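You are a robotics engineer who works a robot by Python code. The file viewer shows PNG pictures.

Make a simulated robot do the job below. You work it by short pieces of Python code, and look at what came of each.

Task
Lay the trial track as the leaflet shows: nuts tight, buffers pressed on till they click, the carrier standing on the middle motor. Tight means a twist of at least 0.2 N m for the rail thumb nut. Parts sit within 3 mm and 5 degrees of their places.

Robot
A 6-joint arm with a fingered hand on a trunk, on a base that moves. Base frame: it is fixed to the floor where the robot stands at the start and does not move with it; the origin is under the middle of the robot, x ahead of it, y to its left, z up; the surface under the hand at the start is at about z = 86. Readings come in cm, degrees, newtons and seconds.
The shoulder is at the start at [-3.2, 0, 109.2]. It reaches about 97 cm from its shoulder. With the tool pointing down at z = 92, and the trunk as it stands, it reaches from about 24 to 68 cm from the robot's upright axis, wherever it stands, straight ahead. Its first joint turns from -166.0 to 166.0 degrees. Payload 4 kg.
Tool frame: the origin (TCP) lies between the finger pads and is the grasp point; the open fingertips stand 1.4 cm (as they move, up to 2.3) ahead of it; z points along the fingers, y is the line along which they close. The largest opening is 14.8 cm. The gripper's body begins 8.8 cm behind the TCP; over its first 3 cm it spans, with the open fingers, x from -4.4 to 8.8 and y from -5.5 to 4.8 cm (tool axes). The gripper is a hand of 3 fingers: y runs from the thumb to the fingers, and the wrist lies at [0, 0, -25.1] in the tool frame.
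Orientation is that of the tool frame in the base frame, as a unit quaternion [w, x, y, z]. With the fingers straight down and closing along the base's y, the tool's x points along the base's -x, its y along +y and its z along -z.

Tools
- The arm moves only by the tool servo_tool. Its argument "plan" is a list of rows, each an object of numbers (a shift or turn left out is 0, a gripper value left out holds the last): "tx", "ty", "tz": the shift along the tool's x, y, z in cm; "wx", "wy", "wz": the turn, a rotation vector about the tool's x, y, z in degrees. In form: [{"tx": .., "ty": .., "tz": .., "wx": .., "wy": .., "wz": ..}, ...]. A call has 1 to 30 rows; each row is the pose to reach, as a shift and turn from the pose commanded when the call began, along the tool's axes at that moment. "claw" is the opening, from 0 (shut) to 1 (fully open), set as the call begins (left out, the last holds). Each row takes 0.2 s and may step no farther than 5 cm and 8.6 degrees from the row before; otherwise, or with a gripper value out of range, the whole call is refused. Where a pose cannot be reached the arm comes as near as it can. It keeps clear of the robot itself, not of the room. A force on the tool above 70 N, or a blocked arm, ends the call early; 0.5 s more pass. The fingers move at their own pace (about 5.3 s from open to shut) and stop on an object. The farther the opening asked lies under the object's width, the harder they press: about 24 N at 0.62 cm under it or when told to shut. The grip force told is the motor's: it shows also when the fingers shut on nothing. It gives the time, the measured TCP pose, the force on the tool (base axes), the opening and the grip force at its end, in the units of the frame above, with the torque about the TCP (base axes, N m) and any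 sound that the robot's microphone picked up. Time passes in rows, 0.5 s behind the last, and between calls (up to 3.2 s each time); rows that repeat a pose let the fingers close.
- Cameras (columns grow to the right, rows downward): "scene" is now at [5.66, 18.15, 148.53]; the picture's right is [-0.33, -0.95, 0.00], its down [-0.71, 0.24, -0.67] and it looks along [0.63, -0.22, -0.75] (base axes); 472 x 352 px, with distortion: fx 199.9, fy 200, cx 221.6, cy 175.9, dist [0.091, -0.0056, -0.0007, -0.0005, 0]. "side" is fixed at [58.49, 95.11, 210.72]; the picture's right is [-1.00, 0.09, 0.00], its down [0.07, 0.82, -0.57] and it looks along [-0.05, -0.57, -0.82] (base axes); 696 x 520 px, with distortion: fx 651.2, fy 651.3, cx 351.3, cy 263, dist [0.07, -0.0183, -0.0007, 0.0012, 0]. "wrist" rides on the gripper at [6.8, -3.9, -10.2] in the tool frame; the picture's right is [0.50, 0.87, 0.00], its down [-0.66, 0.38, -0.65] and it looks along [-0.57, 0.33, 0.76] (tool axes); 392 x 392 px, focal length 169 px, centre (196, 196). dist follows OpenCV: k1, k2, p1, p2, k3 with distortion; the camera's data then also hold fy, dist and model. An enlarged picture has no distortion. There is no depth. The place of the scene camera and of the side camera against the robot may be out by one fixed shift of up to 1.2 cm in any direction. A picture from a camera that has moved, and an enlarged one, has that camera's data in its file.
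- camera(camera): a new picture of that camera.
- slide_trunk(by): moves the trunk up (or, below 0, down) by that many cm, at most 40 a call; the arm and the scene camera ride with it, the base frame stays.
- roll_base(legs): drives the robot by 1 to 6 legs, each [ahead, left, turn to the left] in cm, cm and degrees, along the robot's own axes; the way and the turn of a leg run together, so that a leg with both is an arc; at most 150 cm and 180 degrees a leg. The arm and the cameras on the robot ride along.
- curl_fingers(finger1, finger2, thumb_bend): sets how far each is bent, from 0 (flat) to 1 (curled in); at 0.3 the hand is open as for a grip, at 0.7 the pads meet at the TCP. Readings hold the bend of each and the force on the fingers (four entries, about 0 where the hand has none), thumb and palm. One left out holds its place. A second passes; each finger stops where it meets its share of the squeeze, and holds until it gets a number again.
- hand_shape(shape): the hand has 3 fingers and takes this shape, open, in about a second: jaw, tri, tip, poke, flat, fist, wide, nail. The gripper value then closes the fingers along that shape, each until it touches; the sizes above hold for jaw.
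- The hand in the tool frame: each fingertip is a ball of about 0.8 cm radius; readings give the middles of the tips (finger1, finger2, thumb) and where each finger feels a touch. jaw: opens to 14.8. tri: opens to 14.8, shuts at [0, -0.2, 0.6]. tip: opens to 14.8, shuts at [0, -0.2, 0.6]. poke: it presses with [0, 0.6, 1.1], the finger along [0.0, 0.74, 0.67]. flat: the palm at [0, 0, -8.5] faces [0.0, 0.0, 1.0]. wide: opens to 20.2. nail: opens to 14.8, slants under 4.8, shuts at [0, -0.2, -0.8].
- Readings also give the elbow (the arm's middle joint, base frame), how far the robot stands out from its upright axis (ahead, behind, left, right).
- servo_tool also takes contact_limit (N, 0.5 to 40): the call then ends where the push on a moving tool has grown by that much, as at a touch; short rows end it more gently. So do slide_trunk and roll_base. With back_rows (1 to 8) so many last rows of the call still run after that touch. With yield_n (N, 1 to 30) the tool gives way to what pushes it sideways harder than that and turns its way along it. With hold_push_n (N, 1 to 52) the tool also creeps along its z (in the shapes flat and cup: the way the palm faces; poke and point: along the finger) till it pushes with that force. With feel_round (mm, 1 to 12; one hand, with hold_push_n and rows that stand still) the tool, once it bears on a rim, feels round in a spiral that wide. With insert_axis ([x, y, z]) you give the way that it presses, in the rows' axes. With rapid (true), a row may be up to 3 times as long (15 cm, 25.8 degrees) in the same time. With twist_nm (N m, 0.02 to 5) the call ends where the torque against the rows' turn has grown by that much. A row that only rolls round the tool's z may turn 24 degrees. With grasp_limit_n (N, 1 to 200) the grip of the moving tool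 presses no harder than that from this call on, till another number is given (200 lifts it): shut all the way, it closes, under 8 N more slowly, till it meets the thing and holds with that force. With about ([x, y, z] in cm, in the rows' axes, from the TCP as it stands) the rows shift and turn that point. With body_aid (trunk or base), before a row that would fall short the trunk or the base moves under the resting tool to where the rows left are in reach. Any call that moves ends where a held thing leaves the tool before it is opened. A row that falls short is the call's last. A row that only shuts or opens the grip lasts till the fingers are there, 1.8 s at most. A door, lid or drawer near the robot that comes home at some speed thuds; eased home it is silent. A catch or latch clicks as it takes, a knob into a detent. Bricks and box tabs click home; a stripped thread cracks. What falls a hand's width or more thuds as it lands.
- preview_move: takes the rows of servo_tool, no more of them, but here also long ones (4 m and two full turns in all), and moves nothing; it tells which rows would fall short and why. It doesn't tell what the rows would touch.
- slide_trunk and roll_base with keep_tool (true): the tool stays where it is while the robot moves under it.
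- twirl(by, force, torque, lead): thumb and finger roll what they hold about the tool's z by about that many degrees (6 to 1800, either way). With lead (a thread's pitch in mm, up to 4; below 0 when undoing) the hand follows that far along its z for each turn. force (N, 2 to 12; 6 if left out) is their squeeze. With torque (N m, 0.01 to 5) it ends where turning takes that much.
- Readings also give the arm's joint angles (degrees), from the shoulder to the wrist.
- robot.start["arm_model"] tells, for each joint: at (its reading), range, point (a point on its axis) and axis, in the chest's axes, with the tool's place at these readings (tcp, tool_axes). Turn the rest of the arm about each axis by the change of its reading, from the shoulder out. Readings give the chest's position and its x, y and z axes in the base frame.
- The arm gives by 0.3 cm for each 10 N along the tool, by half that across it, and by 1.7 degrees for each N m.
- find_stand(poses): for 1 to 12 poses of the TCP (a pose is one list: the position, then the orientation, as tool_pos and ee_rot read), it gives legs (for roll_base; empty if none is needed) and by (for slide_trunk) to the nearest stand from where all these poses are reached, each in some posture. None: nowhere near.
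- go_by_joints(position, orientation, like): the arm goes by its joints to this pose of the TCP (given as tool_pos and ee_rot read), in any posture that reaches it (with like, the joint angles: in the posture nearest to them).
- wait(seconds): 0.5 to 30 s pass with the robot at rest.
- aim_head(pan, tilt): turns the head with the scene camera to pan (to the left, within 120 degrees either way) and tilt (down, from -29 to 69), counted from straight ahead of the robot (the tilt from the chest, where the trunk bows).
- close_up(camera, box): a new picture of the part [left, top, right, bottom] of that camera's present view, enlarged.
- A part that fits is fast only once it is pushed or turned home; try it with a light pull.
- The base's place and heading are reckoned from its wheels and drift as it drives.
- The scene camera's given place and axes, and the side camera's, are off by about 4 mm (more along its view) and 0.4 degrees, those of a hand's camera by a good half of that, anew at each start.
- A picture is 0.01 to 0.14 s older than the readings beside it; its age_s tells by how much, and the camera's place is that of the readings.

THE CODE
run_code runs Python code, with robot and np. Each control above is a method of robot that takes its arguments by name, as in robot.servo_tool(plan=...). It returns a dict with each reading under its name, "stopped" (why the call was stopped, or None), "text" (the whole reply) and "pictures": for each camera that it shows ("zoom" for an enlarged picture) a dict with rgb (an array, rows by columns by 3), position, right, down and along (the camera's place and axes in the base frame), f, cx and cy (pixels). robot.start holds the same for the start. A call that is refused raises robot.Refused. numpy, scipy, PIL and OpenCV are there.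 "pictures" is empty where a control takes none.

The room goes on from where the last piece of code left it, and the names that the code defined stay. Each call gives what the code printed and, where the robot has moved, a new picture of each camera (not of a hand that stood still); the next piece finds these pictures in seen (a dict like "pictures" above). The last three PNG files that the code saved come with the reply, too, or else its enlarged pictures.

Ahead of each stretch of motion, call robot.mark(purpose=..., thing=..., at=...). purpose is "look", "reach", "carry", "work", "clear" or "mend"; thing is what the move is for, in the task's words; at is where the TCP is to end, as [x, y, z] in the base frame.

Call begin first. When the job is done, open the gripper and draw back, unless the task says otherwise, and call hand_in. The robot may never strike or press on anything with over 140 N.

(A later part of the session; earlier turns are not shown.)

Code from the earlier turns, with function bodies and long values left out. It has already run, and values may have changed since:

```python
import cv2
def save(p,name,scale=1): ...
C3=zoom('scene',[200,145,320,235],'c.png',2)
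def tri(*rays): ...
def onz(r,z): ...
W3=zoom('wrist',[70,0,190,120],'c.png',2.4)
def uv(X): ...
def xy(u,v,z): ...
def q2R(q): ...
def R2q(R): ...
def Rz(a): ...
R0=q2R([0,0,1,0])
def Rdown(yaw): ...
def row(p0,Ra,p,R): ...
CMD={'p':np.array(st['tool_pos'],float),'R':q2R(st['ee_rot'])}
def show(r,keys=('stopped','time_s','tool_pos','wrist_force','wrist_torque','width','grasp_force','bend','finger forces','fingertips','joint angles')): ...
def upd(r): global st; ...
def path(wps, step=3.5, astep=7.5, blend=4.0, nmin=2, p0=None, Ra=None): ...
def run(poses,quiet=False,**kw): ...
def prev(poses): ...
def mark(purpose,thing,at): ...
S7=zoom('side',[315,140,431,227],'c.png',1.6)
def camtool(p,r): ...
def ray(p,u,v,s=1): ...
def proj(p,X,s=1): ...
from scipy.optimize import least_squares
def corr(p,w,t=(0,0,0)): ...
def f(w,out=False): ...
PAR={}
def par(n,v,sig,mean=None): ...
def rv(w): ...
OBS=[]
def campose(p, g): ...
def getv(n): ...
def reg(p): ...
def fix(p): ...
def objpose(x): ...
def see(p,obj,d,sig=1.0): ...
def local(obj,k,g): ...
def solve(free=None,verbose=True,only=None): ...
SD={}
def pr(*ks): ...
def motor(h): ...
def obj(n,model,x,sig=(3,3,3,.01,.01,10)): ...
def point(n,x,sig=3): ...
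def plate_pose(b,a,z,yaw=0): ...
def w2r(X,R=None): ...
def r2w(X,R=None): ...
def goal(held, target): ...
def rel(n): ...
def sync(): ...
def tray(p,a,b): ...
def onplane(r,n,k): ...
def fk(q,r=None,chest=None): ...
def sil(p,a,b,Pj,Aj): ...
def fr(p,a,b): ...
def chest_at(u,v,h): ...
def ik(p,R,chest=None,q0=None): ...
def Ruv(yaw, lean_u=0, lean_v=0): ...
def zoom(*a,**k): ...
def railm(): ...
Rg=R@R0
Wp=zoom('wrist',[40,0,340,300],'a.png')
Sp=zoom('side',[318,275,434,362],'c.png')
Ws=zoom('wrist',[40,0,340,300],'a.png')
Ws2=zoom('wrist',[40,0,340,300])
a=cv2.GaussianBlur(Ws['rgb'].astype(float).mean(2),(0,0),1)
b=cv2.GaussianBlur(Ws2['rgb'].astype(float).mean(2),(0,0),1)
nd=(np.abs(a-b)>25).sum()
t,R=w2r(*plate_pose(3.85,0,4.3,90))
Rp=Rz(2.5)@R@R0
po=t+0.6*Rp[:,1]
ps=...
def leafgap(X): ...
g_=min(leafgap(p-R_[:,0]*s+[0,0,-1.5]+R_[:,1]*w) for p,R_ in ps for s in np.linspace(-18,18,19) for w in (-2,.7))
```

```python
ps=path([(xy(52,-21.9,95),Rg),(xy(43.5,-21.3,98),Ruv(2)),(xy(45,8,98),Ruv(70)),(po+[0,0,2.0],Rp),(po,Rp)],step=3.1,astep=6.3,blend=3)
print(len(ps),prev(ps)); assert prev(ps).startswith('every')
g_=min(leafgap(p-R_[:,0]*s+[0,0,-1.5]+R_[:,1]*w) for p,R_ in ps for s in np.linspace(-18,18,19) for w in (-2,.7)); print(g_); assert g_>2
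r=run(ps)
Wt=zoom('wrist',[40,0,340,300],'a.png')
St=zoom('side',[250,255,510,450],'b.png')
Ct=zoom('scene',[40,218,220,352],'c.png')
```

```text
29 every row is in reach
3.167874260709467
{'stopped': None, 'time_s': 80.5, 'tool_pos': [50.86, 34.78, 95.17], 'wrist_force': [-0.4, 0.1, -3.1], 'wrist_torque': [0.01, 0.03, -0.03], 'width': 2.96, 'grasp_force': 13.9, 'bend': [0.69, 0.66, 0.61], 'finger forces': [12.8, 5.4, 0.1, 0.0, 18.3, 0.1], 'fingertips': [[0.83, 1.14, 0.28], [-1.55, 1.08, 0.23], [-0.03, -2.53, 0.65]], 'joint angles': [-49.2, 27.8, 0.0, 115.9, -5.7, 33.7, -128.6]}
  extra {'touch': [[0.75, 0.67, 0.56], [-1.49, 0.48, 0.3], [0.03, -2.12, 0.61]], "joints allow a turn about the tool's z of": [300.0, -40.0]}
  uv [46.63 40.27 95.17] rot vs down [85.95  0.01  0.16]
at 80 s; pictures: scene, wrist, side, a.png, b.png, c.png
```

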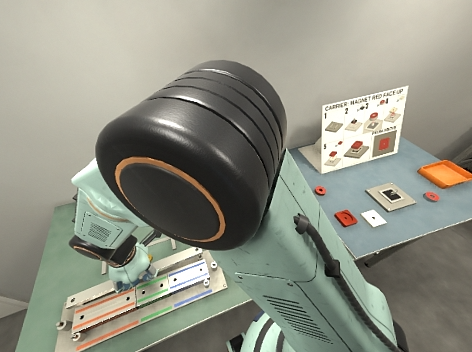

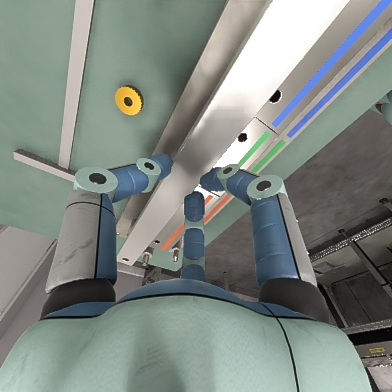

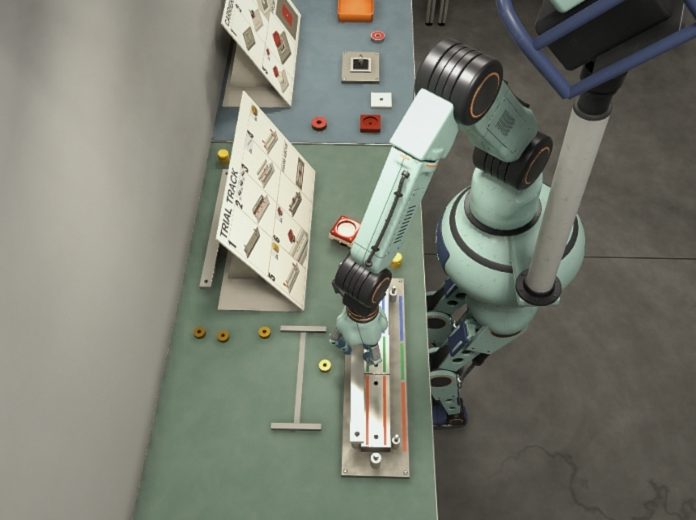

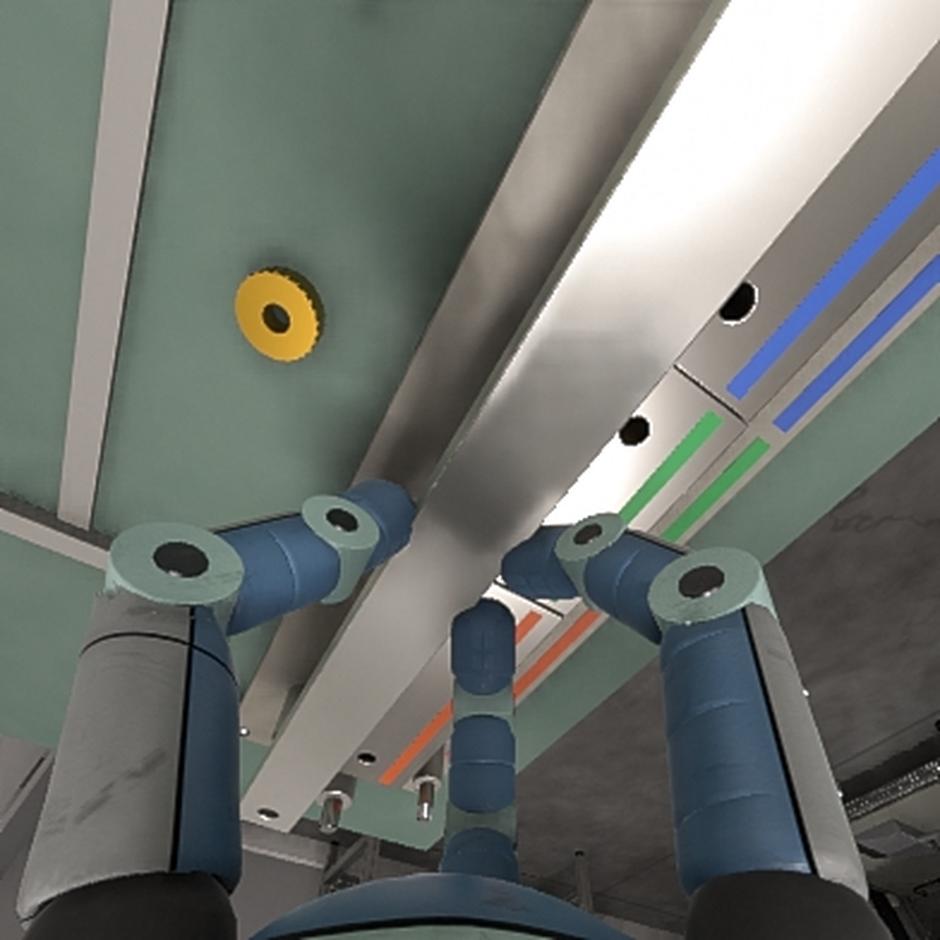

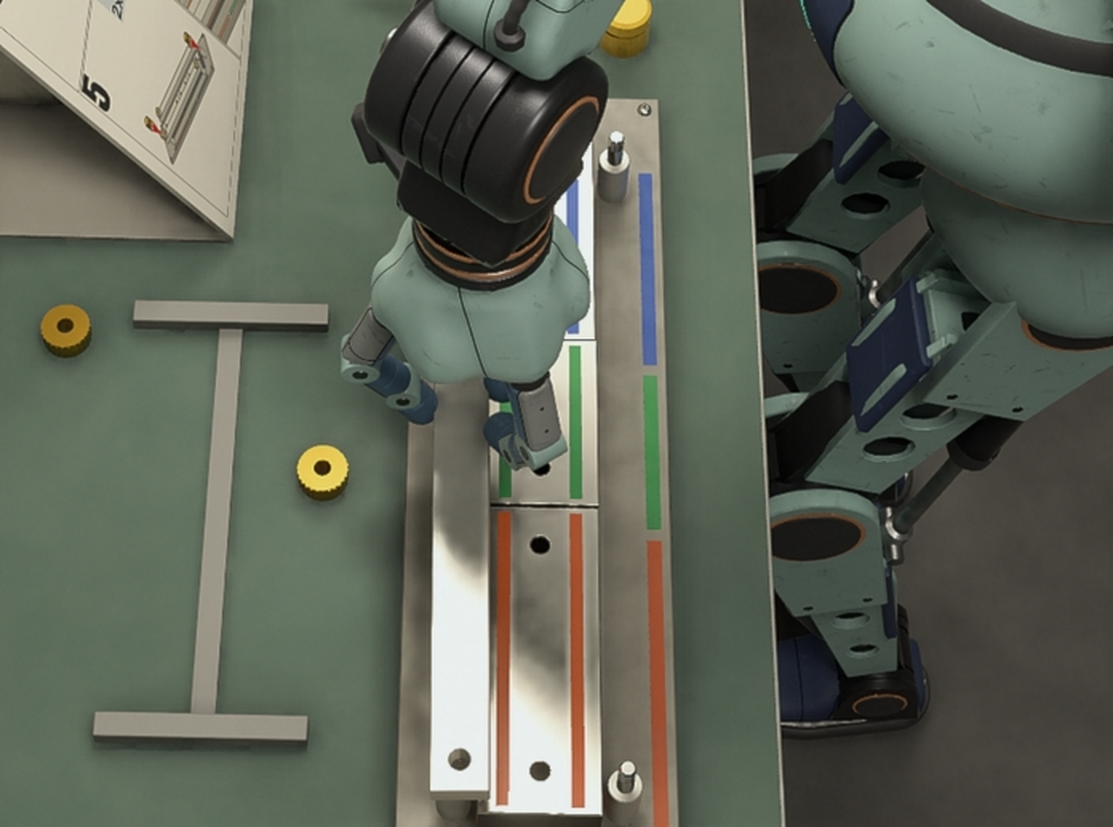

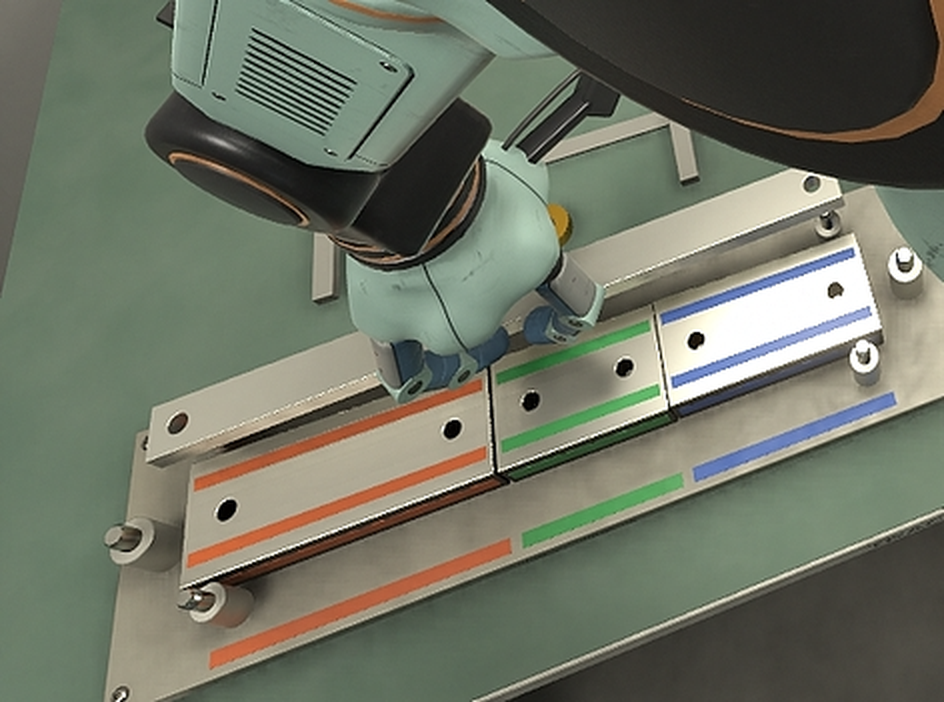

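```python
def solve(free=None,verbose=True,only=None):
    free=list(PAR) if free is None else list(dict.fromkeys(free))
    O=[o for o in OBS if (only is None or only(o)) and (len(free)==len(PAR) or o[1] in free or o[0].get('view') in free or (o[0].get('stand') in free and o[0]['cam']!='side'))]
    idx={};n=0
    for k in free: idx[k]=slice(n,n+len(PAR[k][0])); n+=len(PAR[k][0])
    def res(x):
        g=lambda k:x[idx[k]] if k in idx else PAR[k][0]
        cc={};oc={};e=[]
        for p,ob,k,px,sig in O:
            if id(p) not in cc: cc[id(p)]=campose(p,g)
            if ob not in oc: oc[ob]=objpose(g(ob))
            o,M=cc[id(p)];t,R=oc[ob]
            if isinstance(k,tuple):
                nn=np.cross(M.T@(t+R@local(ob,k[0],g)-o),M.T@(t+R@local(ob,k[1],g)-o)); nn/=np.hypot(nn[0],nn[1])
                e+=[(nn@[(px[0]+.5)/p['s']-p['cx'],(px[1]+.5)/p['s']-p['cy'],p['f']])*p['s']/sig,0]
            else:
                d=M.T@(t+R@local(ob,k,g)-o)
                e+=[((p['cx']+p['f']*d[0]/d[2])*p['s']-.5-px[0])/sig,((p['cy']+p['f']*d[1]/d[2])*p['s']-.5-px[1])/sig]
        return np.r_[e,np.concatenate([(x[idx[k]]-PAR[k][1])/PAR[k][2] for k in free])]
    s=least_squares(res,np.concatenate([PAR[k][0] for k in free]),loss='soft_l1',f_scale=2.5,x_scale='jac',max_nfev=30)
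    sd=np.sqrt(np.diag(np.linalg.inv(s.jac.T@s.jac)))
    for k in free: PAR[k][0]=s.x[idx[k]].copy(); SD[k]=sd[idx[k]]
    e=s.fun[:2*len(O)].reshape(-1,2)
    if verbose:
        print('rms',e.std(),'n',len(O))
        for o,r in zip(O,e):
            if np.abs(r).max()>3: print('  big',o[0]['cam'],o[0].get('view'),o[1],o[2],r)
def line(p,ob,k,pxs,sig=1.0):
    reg(p)
    for px in pxs: OBS.append((p,ob,k,np.array(px,float),sig))
Su=zoom('side',[318,385,434,472],'a.png')
Cu=zoom('scene',[45,280,125,340],'b.png')
Cv=zoom('scene',[150,240,230,300],'c.png')
```

```text
at 80 s; pictures: a.png, b.png, c.png
```

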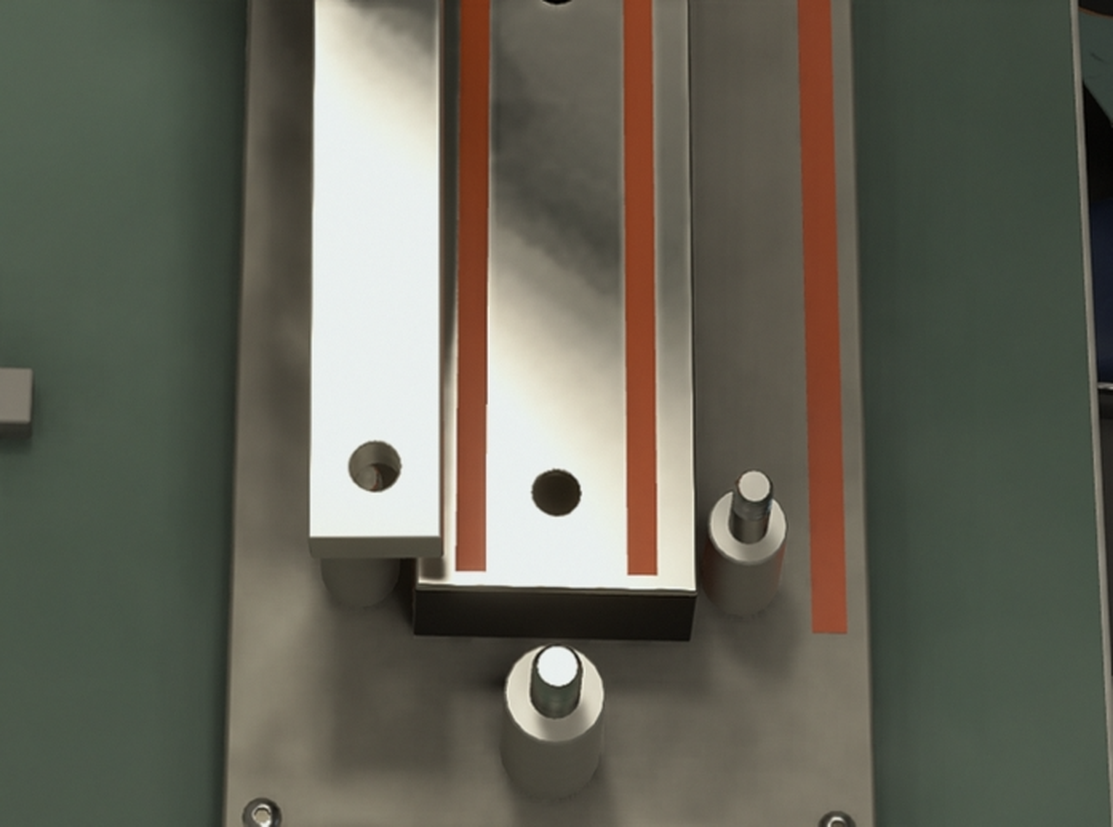

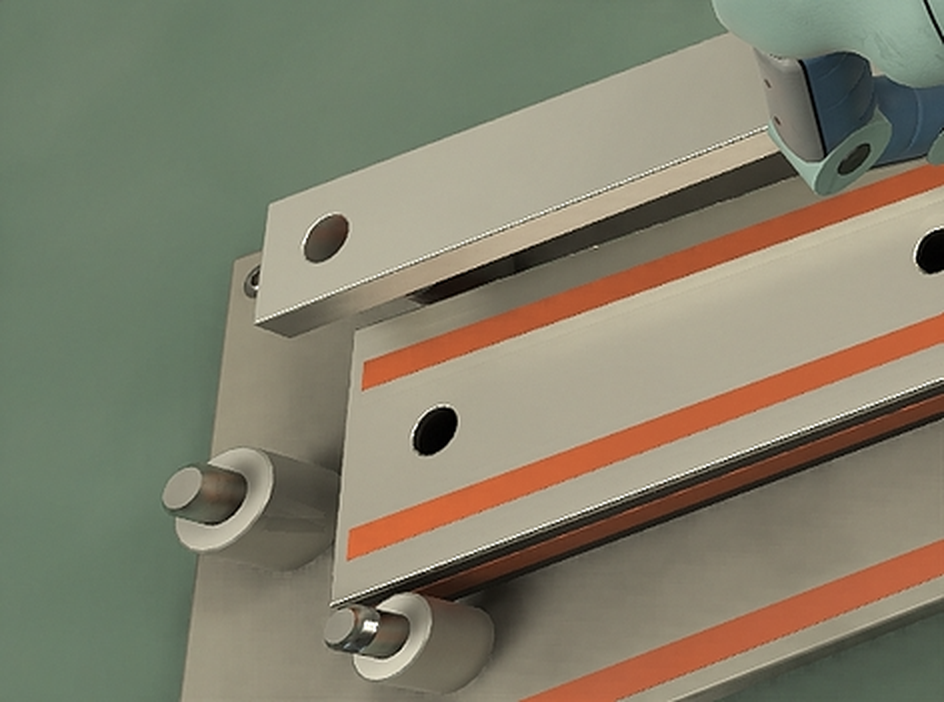

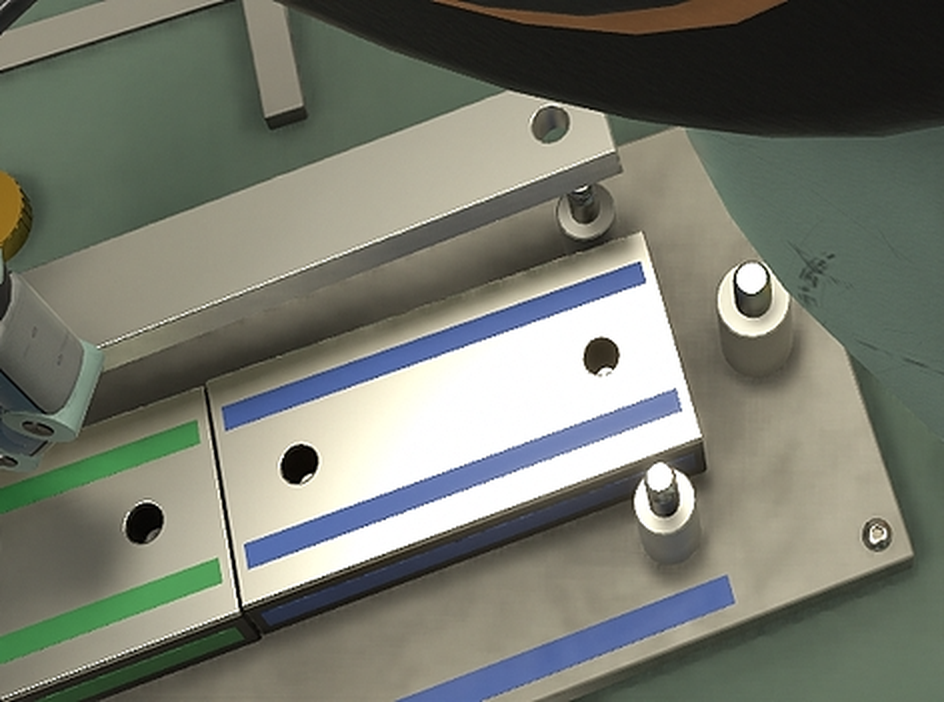

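```python
par('sv2',getv('sv1'),[.15]*3+[.15]*3); Cu['view']=Cv['view']=Ct['view']='sv2'
obj('bl2',motor(4),[43.5,28.5,90.1,0,0,90])
see(Sp,'bl2',{'h1':(552,489),'h2':(552,186),'s1':(467,125),'s2':(492,125),'s3':(612,128),'s4':(639,128),'s5':(462,551),'s6':(489,552),'s7':(615,555),'s8':(642,555)},1.5)
see(Cv,'bl2',{'h1':(299,464),'h2':(601,356),'s1':(640,261),'s2':(645,283),'s3':(676,388),'s4':(682,411),'s5':(221,407),'s6':(225,431),'s7':(243,544),'s8':(247,569)})
see(Cv,'plate',{'bR':(751,275),'snR':(658,474),'cnR':(913,555),'wnR':(877,534),'blRi':(728,575),'blRo':(735,602)})
see(Cv,'gr2',{'h2':(144,523),'s1':(196,419),'s2':(200,443),'s3':(218,557),'s4':(221,583)})
see(Cu,'plate',{'bL':(182,487),'snL':(338,626)})
see(Cu,'or3',{'h1':(435,430),'s5':(365,362),'s6':(362,391),'s7':(350,529),'s8':(347,561)})
see(Ct,'plate',{'oLi':(211,652),'oLo':(209,669),'oRi':(510,538),'oRo':(511,553),'gLi':(522,534),'gLo':(523,548),'gRi':(681,473),'gRo':(683,486)})
obj('ra1',railm(),[47.3,40.5,95,0,0,90],[3,3,3,15,15,10])
see(Su,'ra1',{'h1':(374,466),'c4':(309,537),'c3':(440,537),'c4b':(311,558),'c3b':(441,558)},1.5)
line(Su,'ra1',('c1','c4'),[(314,5)],1.5);line(Su,'ra1',('c2','c3'),[(438,5)],1.5)
see(Cu,'ra1',{'h1':(325,238),'c4':(270,204),'c3':(255,321),'c3b':(289,338)})
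see(Cv,'ra1',{'h2':(549,123),'c2':(616,150),'c2b':(622,172)})
line(Cv,'ra1',('c1','c4'),[(30,268),(510,93)]);line(Cv,'ra1',('c2','c3'),[(105,346)]);line(Cu,'ra1',('c1','c4'),[(722,34)]);line(Cu,'ra1',('c2','c3'),[(766,126)])
see(Wt,'ra1',{'h1':(267,813),'c3':(286,833)})
line(Wt,'ra1',('c1','c4'),[(729,0),(520,351)],1.5);line(Wt,'ra1',('c2','c3'),[(939,44),(674,364)],1.5)
see(Wt,'plate',{'gRi':(759,436),'gRo':(770,446),'blLi':(772,423),'blLo':(783,433)});see(Wt,'n4',{'o':(276,318)});see(Wt,'gr2',{'h2':(634,431),'s3':(708,410),'s4':(723,421)});see(Wt,'or3',{'h1':(367,759)})
PAR['ra0'][1][2]=87.3
see(W3,'ra0',{'h2':(488,86),'c2':(584,66)},1.5);see(S7,'ra0',{'h2':(798,130),'c1':(848,99),'c2':(848,166),'c2b':(846,200)},1.5);see(C3,'ra0',{'h2':(837,438)});see(Wp,'ra0',{'h1':(297,796),'c4':(263,801),'c3':(317,815)})
solve(free=['sv2','bl2','ra1','ra0','rd',Wt['view'],Wp['view'],'or3']); pr('sv2','rd',Wt['view'],'ra0','ra1'); print(rel('ra1'),rel('bl2'),rel('or3'))
```

```text
rms 0.7938164352895809 n 107
  big scene sv2 plate snL [ 3.62 -1.39]
sv2 [-0.28 -0.12 -0.16  0.24 -0.15  0.14] +- [0.1  0.09 0.05 0.08 0.07 0.04]
rd [16.61  1.37  1.27  1.35] +- [0.01 0.01 0.01 0.03]
view14 [ 0.03 -0.01  0.02  0.01  0.    0.06] +- [0.02 0.01 0.02 0.07 0.07 0.06]
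ra0 [ 54.2  -21.74  87.32  -0.     0.    -1.8 ] +- [0.02 0.03 0.04 0.01 0.01 0.1 ]
ra1 [47.3  40.83 94.9  -3.91  3.34 90.67] +- [0.01 0.01 0.02 0.09 0.52 0.04]
[ 3.82  0.35  7.78 -3.91  3.34 90.57] [  0.04 -12.     3.     0.    -0.    89.94] [-0.04 10.5   3.03  0.   -0.   90.02]
at 80 s; pictures: none, as the robot has not moved
```

```python
gp,gR=goal('ra1',plate_pose(3.84,0,4.35,90))
mark('carry','first rail',gp)
ps=path([(gp+[0,0,2.65],gR)],step=0.6,astep=1.8)
r=run(ps,contact_limit=5)
Wt=zoom('wrist',[40,0,340,300])
Su=zoom('side',[318,385,434,472],'a.png')
Cu=zoom('scene',[45,280,125,340],'b.png')
Cv=zoom('scene',[150,240,230,300],'c.png')
```

```text
{'stopped': None, 'time_s': 82.0, 'tool_pos': [50.98, 34.49, 94.46], 'wrist_force': [0.0, 0.9, -3.0], 'wrist_torque': [0.01, 0.02, 0.01], 'width': 2.96, 'grasp_force': 14.4, 'bend': [0.69, 0.66, 0.61], 'finger forces': [12.1, 5.9, 0.0, 0.0, 17.9, 0.0], 'fingertips': [[0.83, 1.14, 0.28], [-1.55, 1.08, 0.23], [-0.03, -2.53, 0.65]], 'joint angles': [-48.8, 26.3, 0.0, 121.0, -7.3, 24.6, -127.0]}
  extra {'touch': [[0.8, 0.64, 0.48], [-1.51, 0.49, 0.31], [0.05, -2.02, 0.57]], "joints allow a turn about the tool's z of": [300.0, -40.0]}
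  uv [46.78 40.   94.46] rot vs down [85.41  3.74 -3.88]
at 82 s; pictures: scene, wrist, side, a.png, b.png, c.png
```

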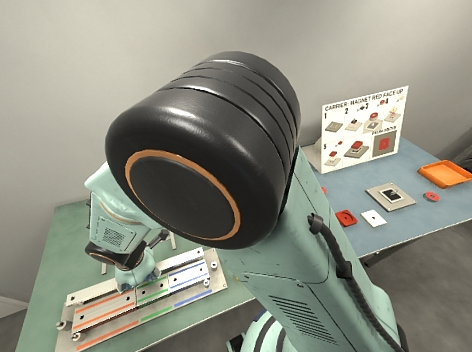

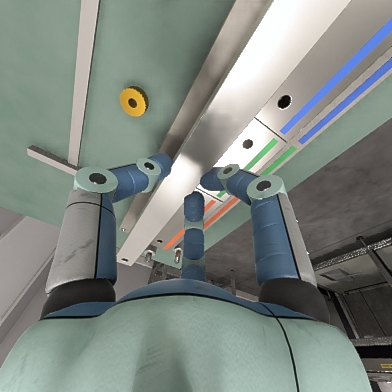

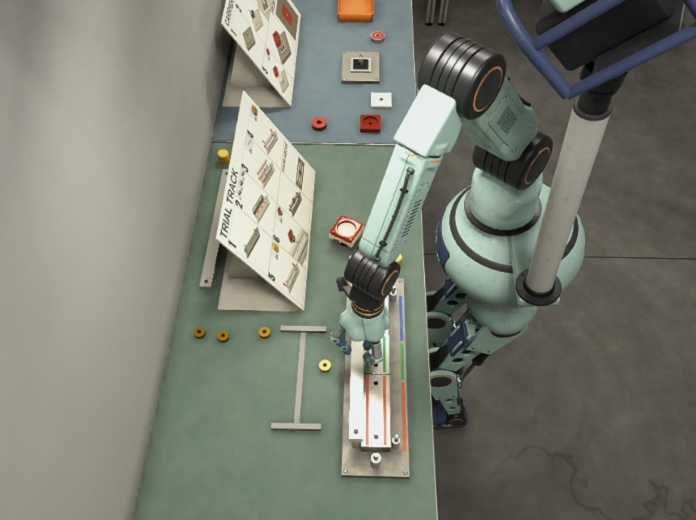

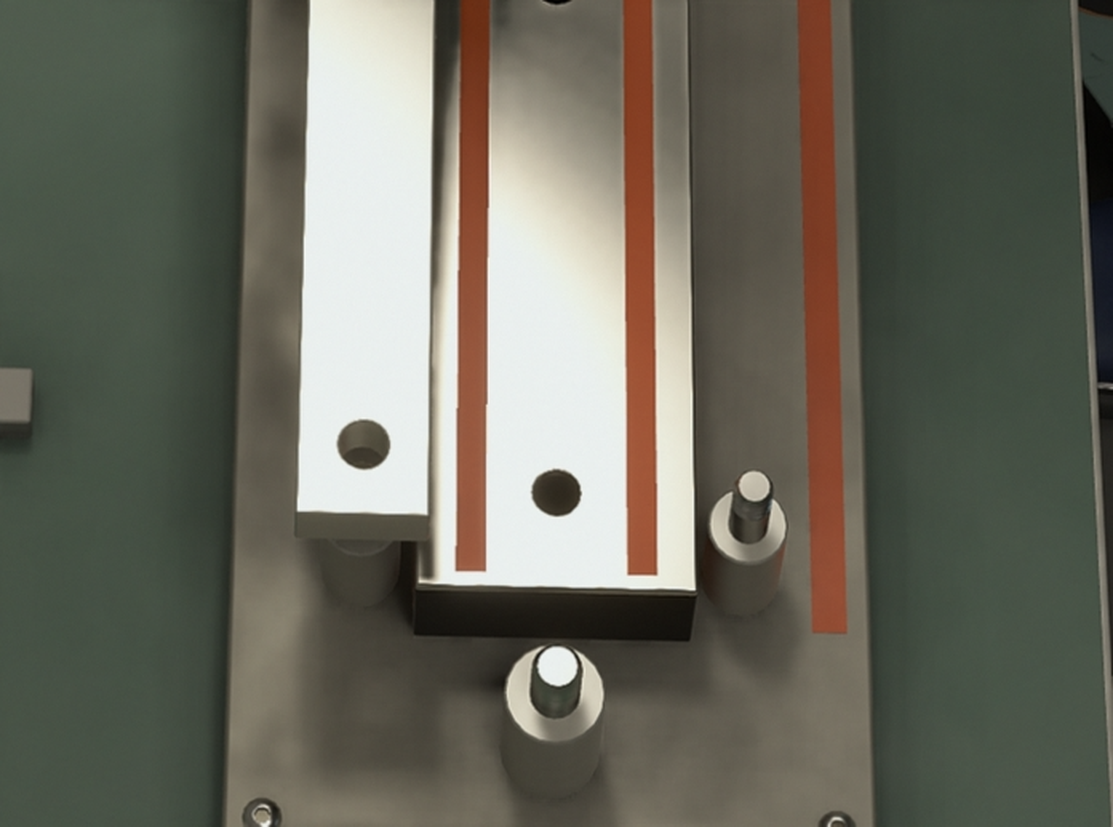

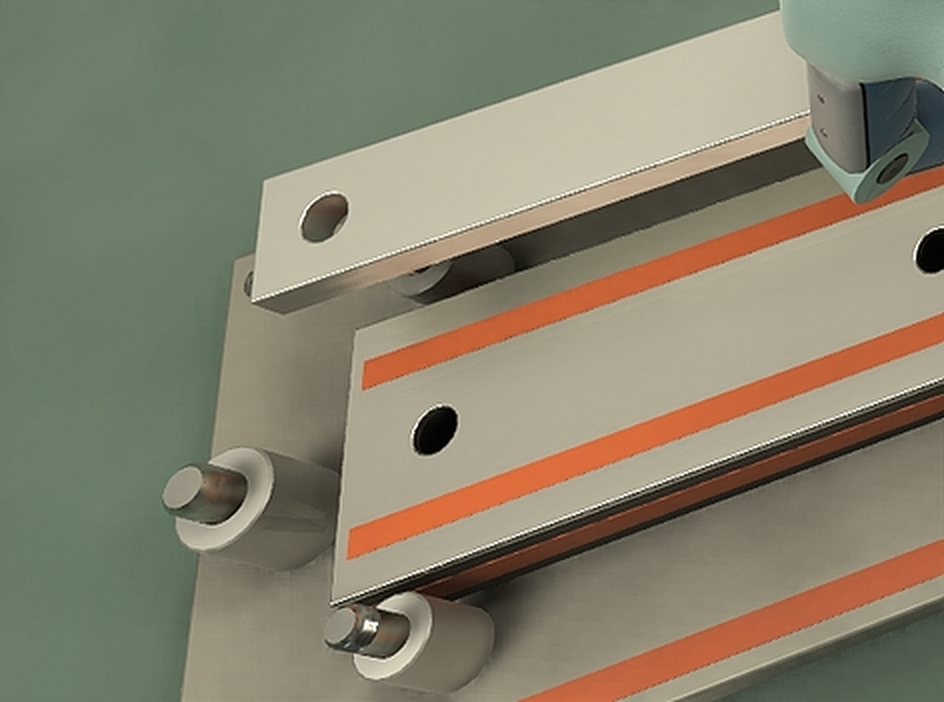

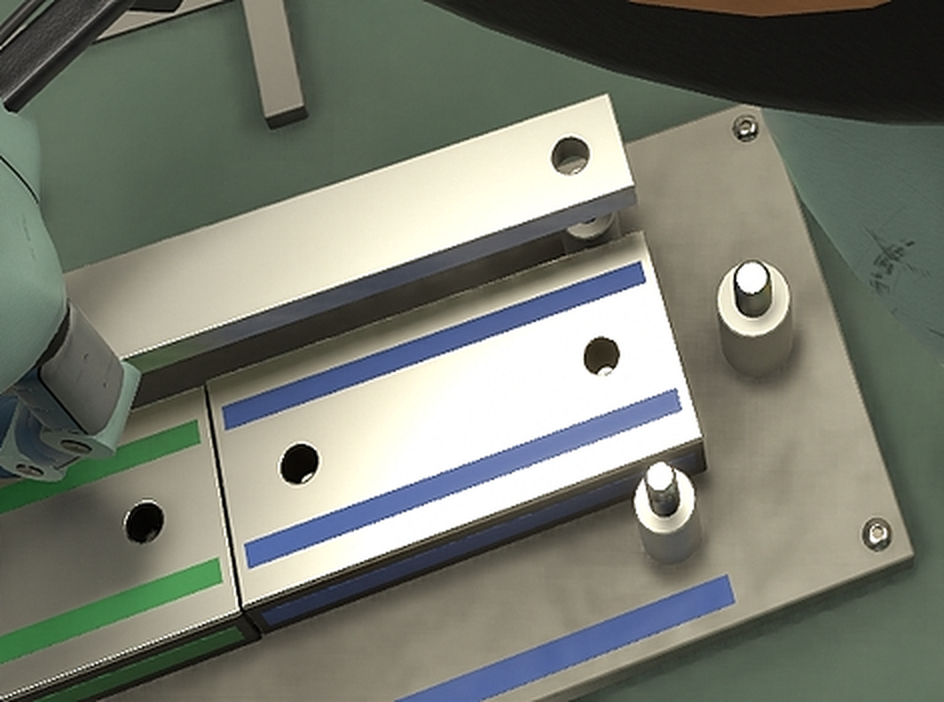

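```python
Cu['view']=Cv['view']='sv2'
obj('ra2',railm(),[47.3,40.5,94.1,0,0,90],[3,3,3,15,15,10])
see(Su,'ra2',{'h1':(363,444),'c4':(297,511),'c3':(428,514),'c4b':(297,537),'c3b':(428,540)},1.5)
line(Su,'ra2',('c1','c4'),[(308,5)],1.5);line(Su,'ra2',('c2','c3'),[(435,5)],1.5)
see(Cu,'ra2',{'h1':(324,217),'c4':(265,181),'c3':(251,299),'c3b':(283,314)})
see(Cv,'ra2',{'h2':(570,156),'c1':(608,94),'c2':(634,184),'c2b':(638,202)})
line(Cv,'ra2',('c1','c4'),[(70,269)]);line(Cv,'ra2',('c2','c3'),[(128,358)]);line(Cu,'ra2',('c1','c4'),[(775,12)]);line(Cu,'ra2',('c2','c3'),[(805,110)])
see(Wt,'ra2',{'h1':(267,813),'c3':(286,833)},1.5)
line(Wt,'ra2',('c1','c4'),[(729,0),(520,351)],2);line(Wt,'ra2',('c2','c3'),[(939,44),(674,364)],2)
solve(free=['ra2',Wt['view']]); e=rel('ra2'); print(e)
assert abs(e[0]-3.84)<0.25 and abs(e[1])<0.25 and abs(e[3])<1
gp,gR=goal('ra2',plate_pose(3.84,0,4.35,90))
mark('carry','first rail',gp)
ps=[(gp+[0,0,z],gR) for z in (2.55,2.35,2.1,1.85,1.55,1.2,0.85,0.5,0.25,0.05,-0.1,-0.2)]
r=run(ps,contact_limit=5); print(gp)
Wt=zoom('wrist',[40,0,340,300])
Su=zoom('side',[318,385,434,472],'a.png')
Cu=zoom('scene',[45,280,125,340],'b.png')
Cv=zoom('scene',[150,240,230,300],'c.png')
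```

```text
rms 0.8856605072912256 n 25
[ 3.87  0.07  7.07  0.66  0.28 90.11]
{'stopped': "stopped in row 12: the force on the tool changed by as much as was asked; the commanded pose now lies on the row's line, as far along as the tool got", 'time_s': 85.1, 'tool_pos': [50.74, 34.39, 91.7], 'wrist_force': [-0.3, -0.8, -2.3], 'wrist_torque': [-0.02, 0.02, 0.01], 'width': 3.02, 'grasp_force': 13.6, 'bend': [0.69, 0.66, 0.61], 'finger forces': [12.2, 6.1, 0.1, 0.0, 18.3, 0.0], 'fingertips': [[0.83, 1.14, 0.28], [-1.55, 1.08, 0.23], [-0.08, -2.52, 0.56]], 'joint angles': [-48.8, 29.9, 0.0, 121.1, -10.0, 21.4, -124.4]}
  extra {'touch': [[0.83, 0.62, 0.51], [-1.51, 0.5, 0.31], [0.02, -2.05, 0.6]], "joints allow a turn about the tool's z of": [290.0, -50.0], 'stopped in row 12': "the force on the tool changed by as much as was asked; the commanded pose now lies on the row's line, as far along as the tool got"}
  uv [46.56 39.87 91.7 ] rot vs down [85.59  3.02 -3.93]
[51.02 34.35 91.64]
at 85 s; pictures: scene, wrist, side, a.png, b.png, c.png
```

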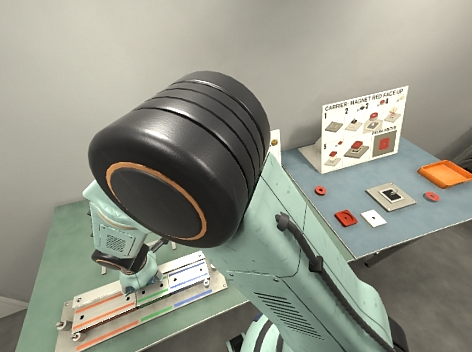

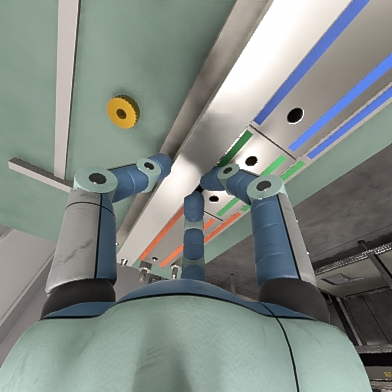

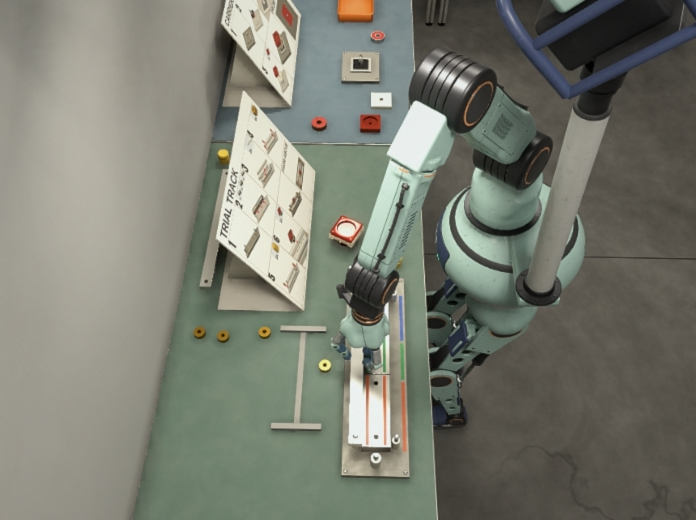

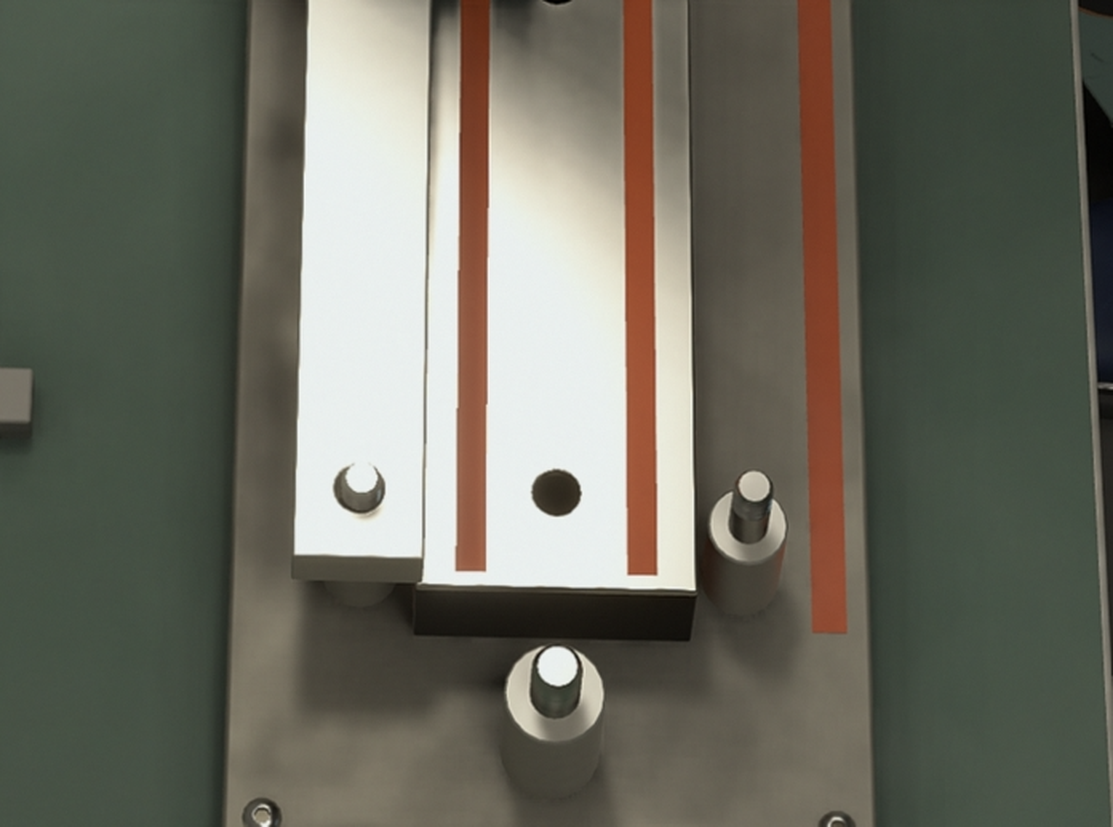

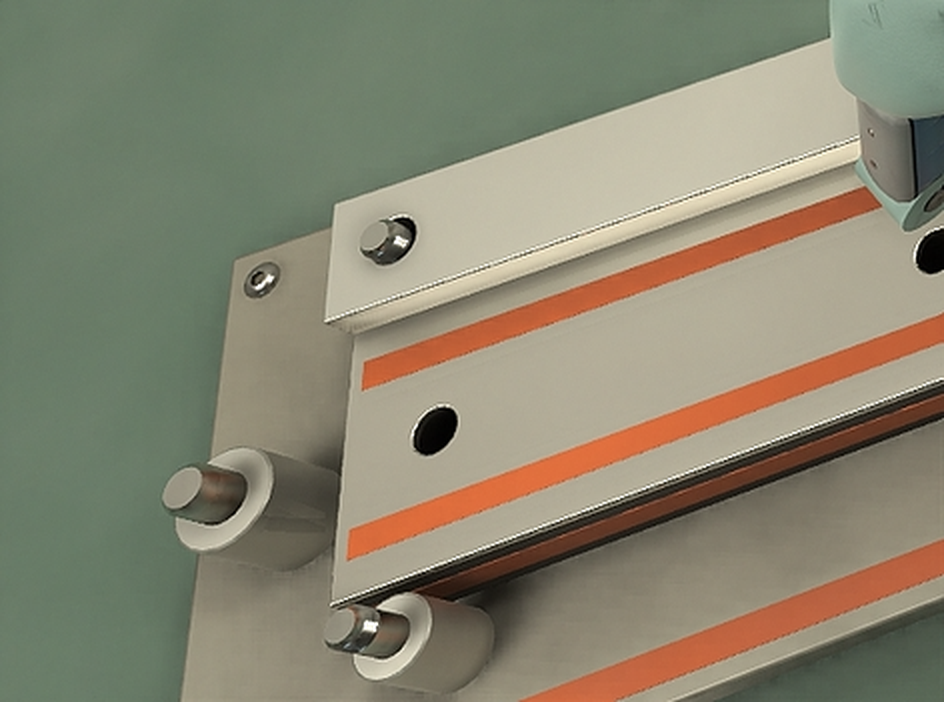

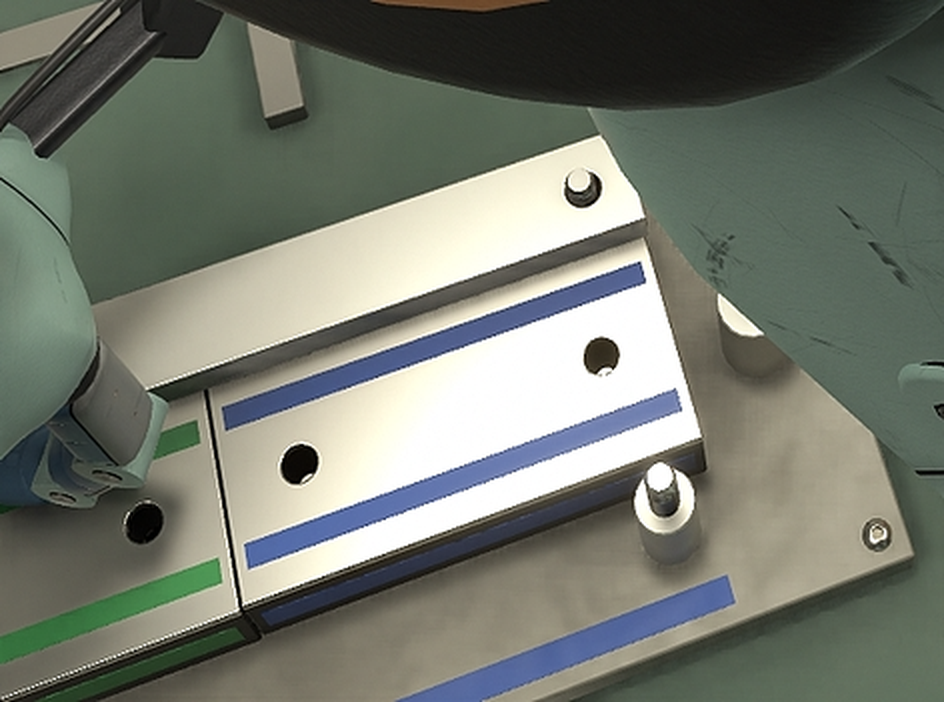

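```python
p1=CMD['p'].copy()
mark('clear','first rail',p1+[0,0,0.45])
r=run([(p1+[0,0,z],gR) for z in (0,0,0.15,0.3,0.45)],claw=0.40); sync()
Cw=zoom('scene',[0,270,80,330],'a.png')
Sw=zoom('side',[210,40,326,127],'b.png')
Sx=zoom('side',[185,225,301,312],'c.png')
```

```text
{'stopped': None, 'time_s': 87.4, 'tool_pos': [50.76, 34.5, 92.12], 'wrist_force': [0.6, 0.0, 1.0], 'wrist_torque': [-0.02, 0.05, -0.02], 'width': 6.01, 'grasp_force': 0.1, 'bend': [0.52, 0.54, 0.54], 'finger forces': [1.5, 0.0, 0.0, 0.0, 0.0, 0.0], 'fingertips': [[3.63, 1.92, 0.71], [-3.32, 1.81, 0.58], [-0.01, -3.79, 0.56]], 'joint angles': [-49.0, 29.5, 0.0, 120.9, -9.8, 22.2, -124.4]}
  extra {'touch': [[3.35, 2.3, 1.53], None, None], "joints allow a turn about the tool's z of": [290.0, -50.0]}
  uv [46.56 39.98 92.12] rot vs down [85.28  2.84 -3.93]
at 87 s; pictures: scene, wrist, side, a.png, b.png, c.png
```

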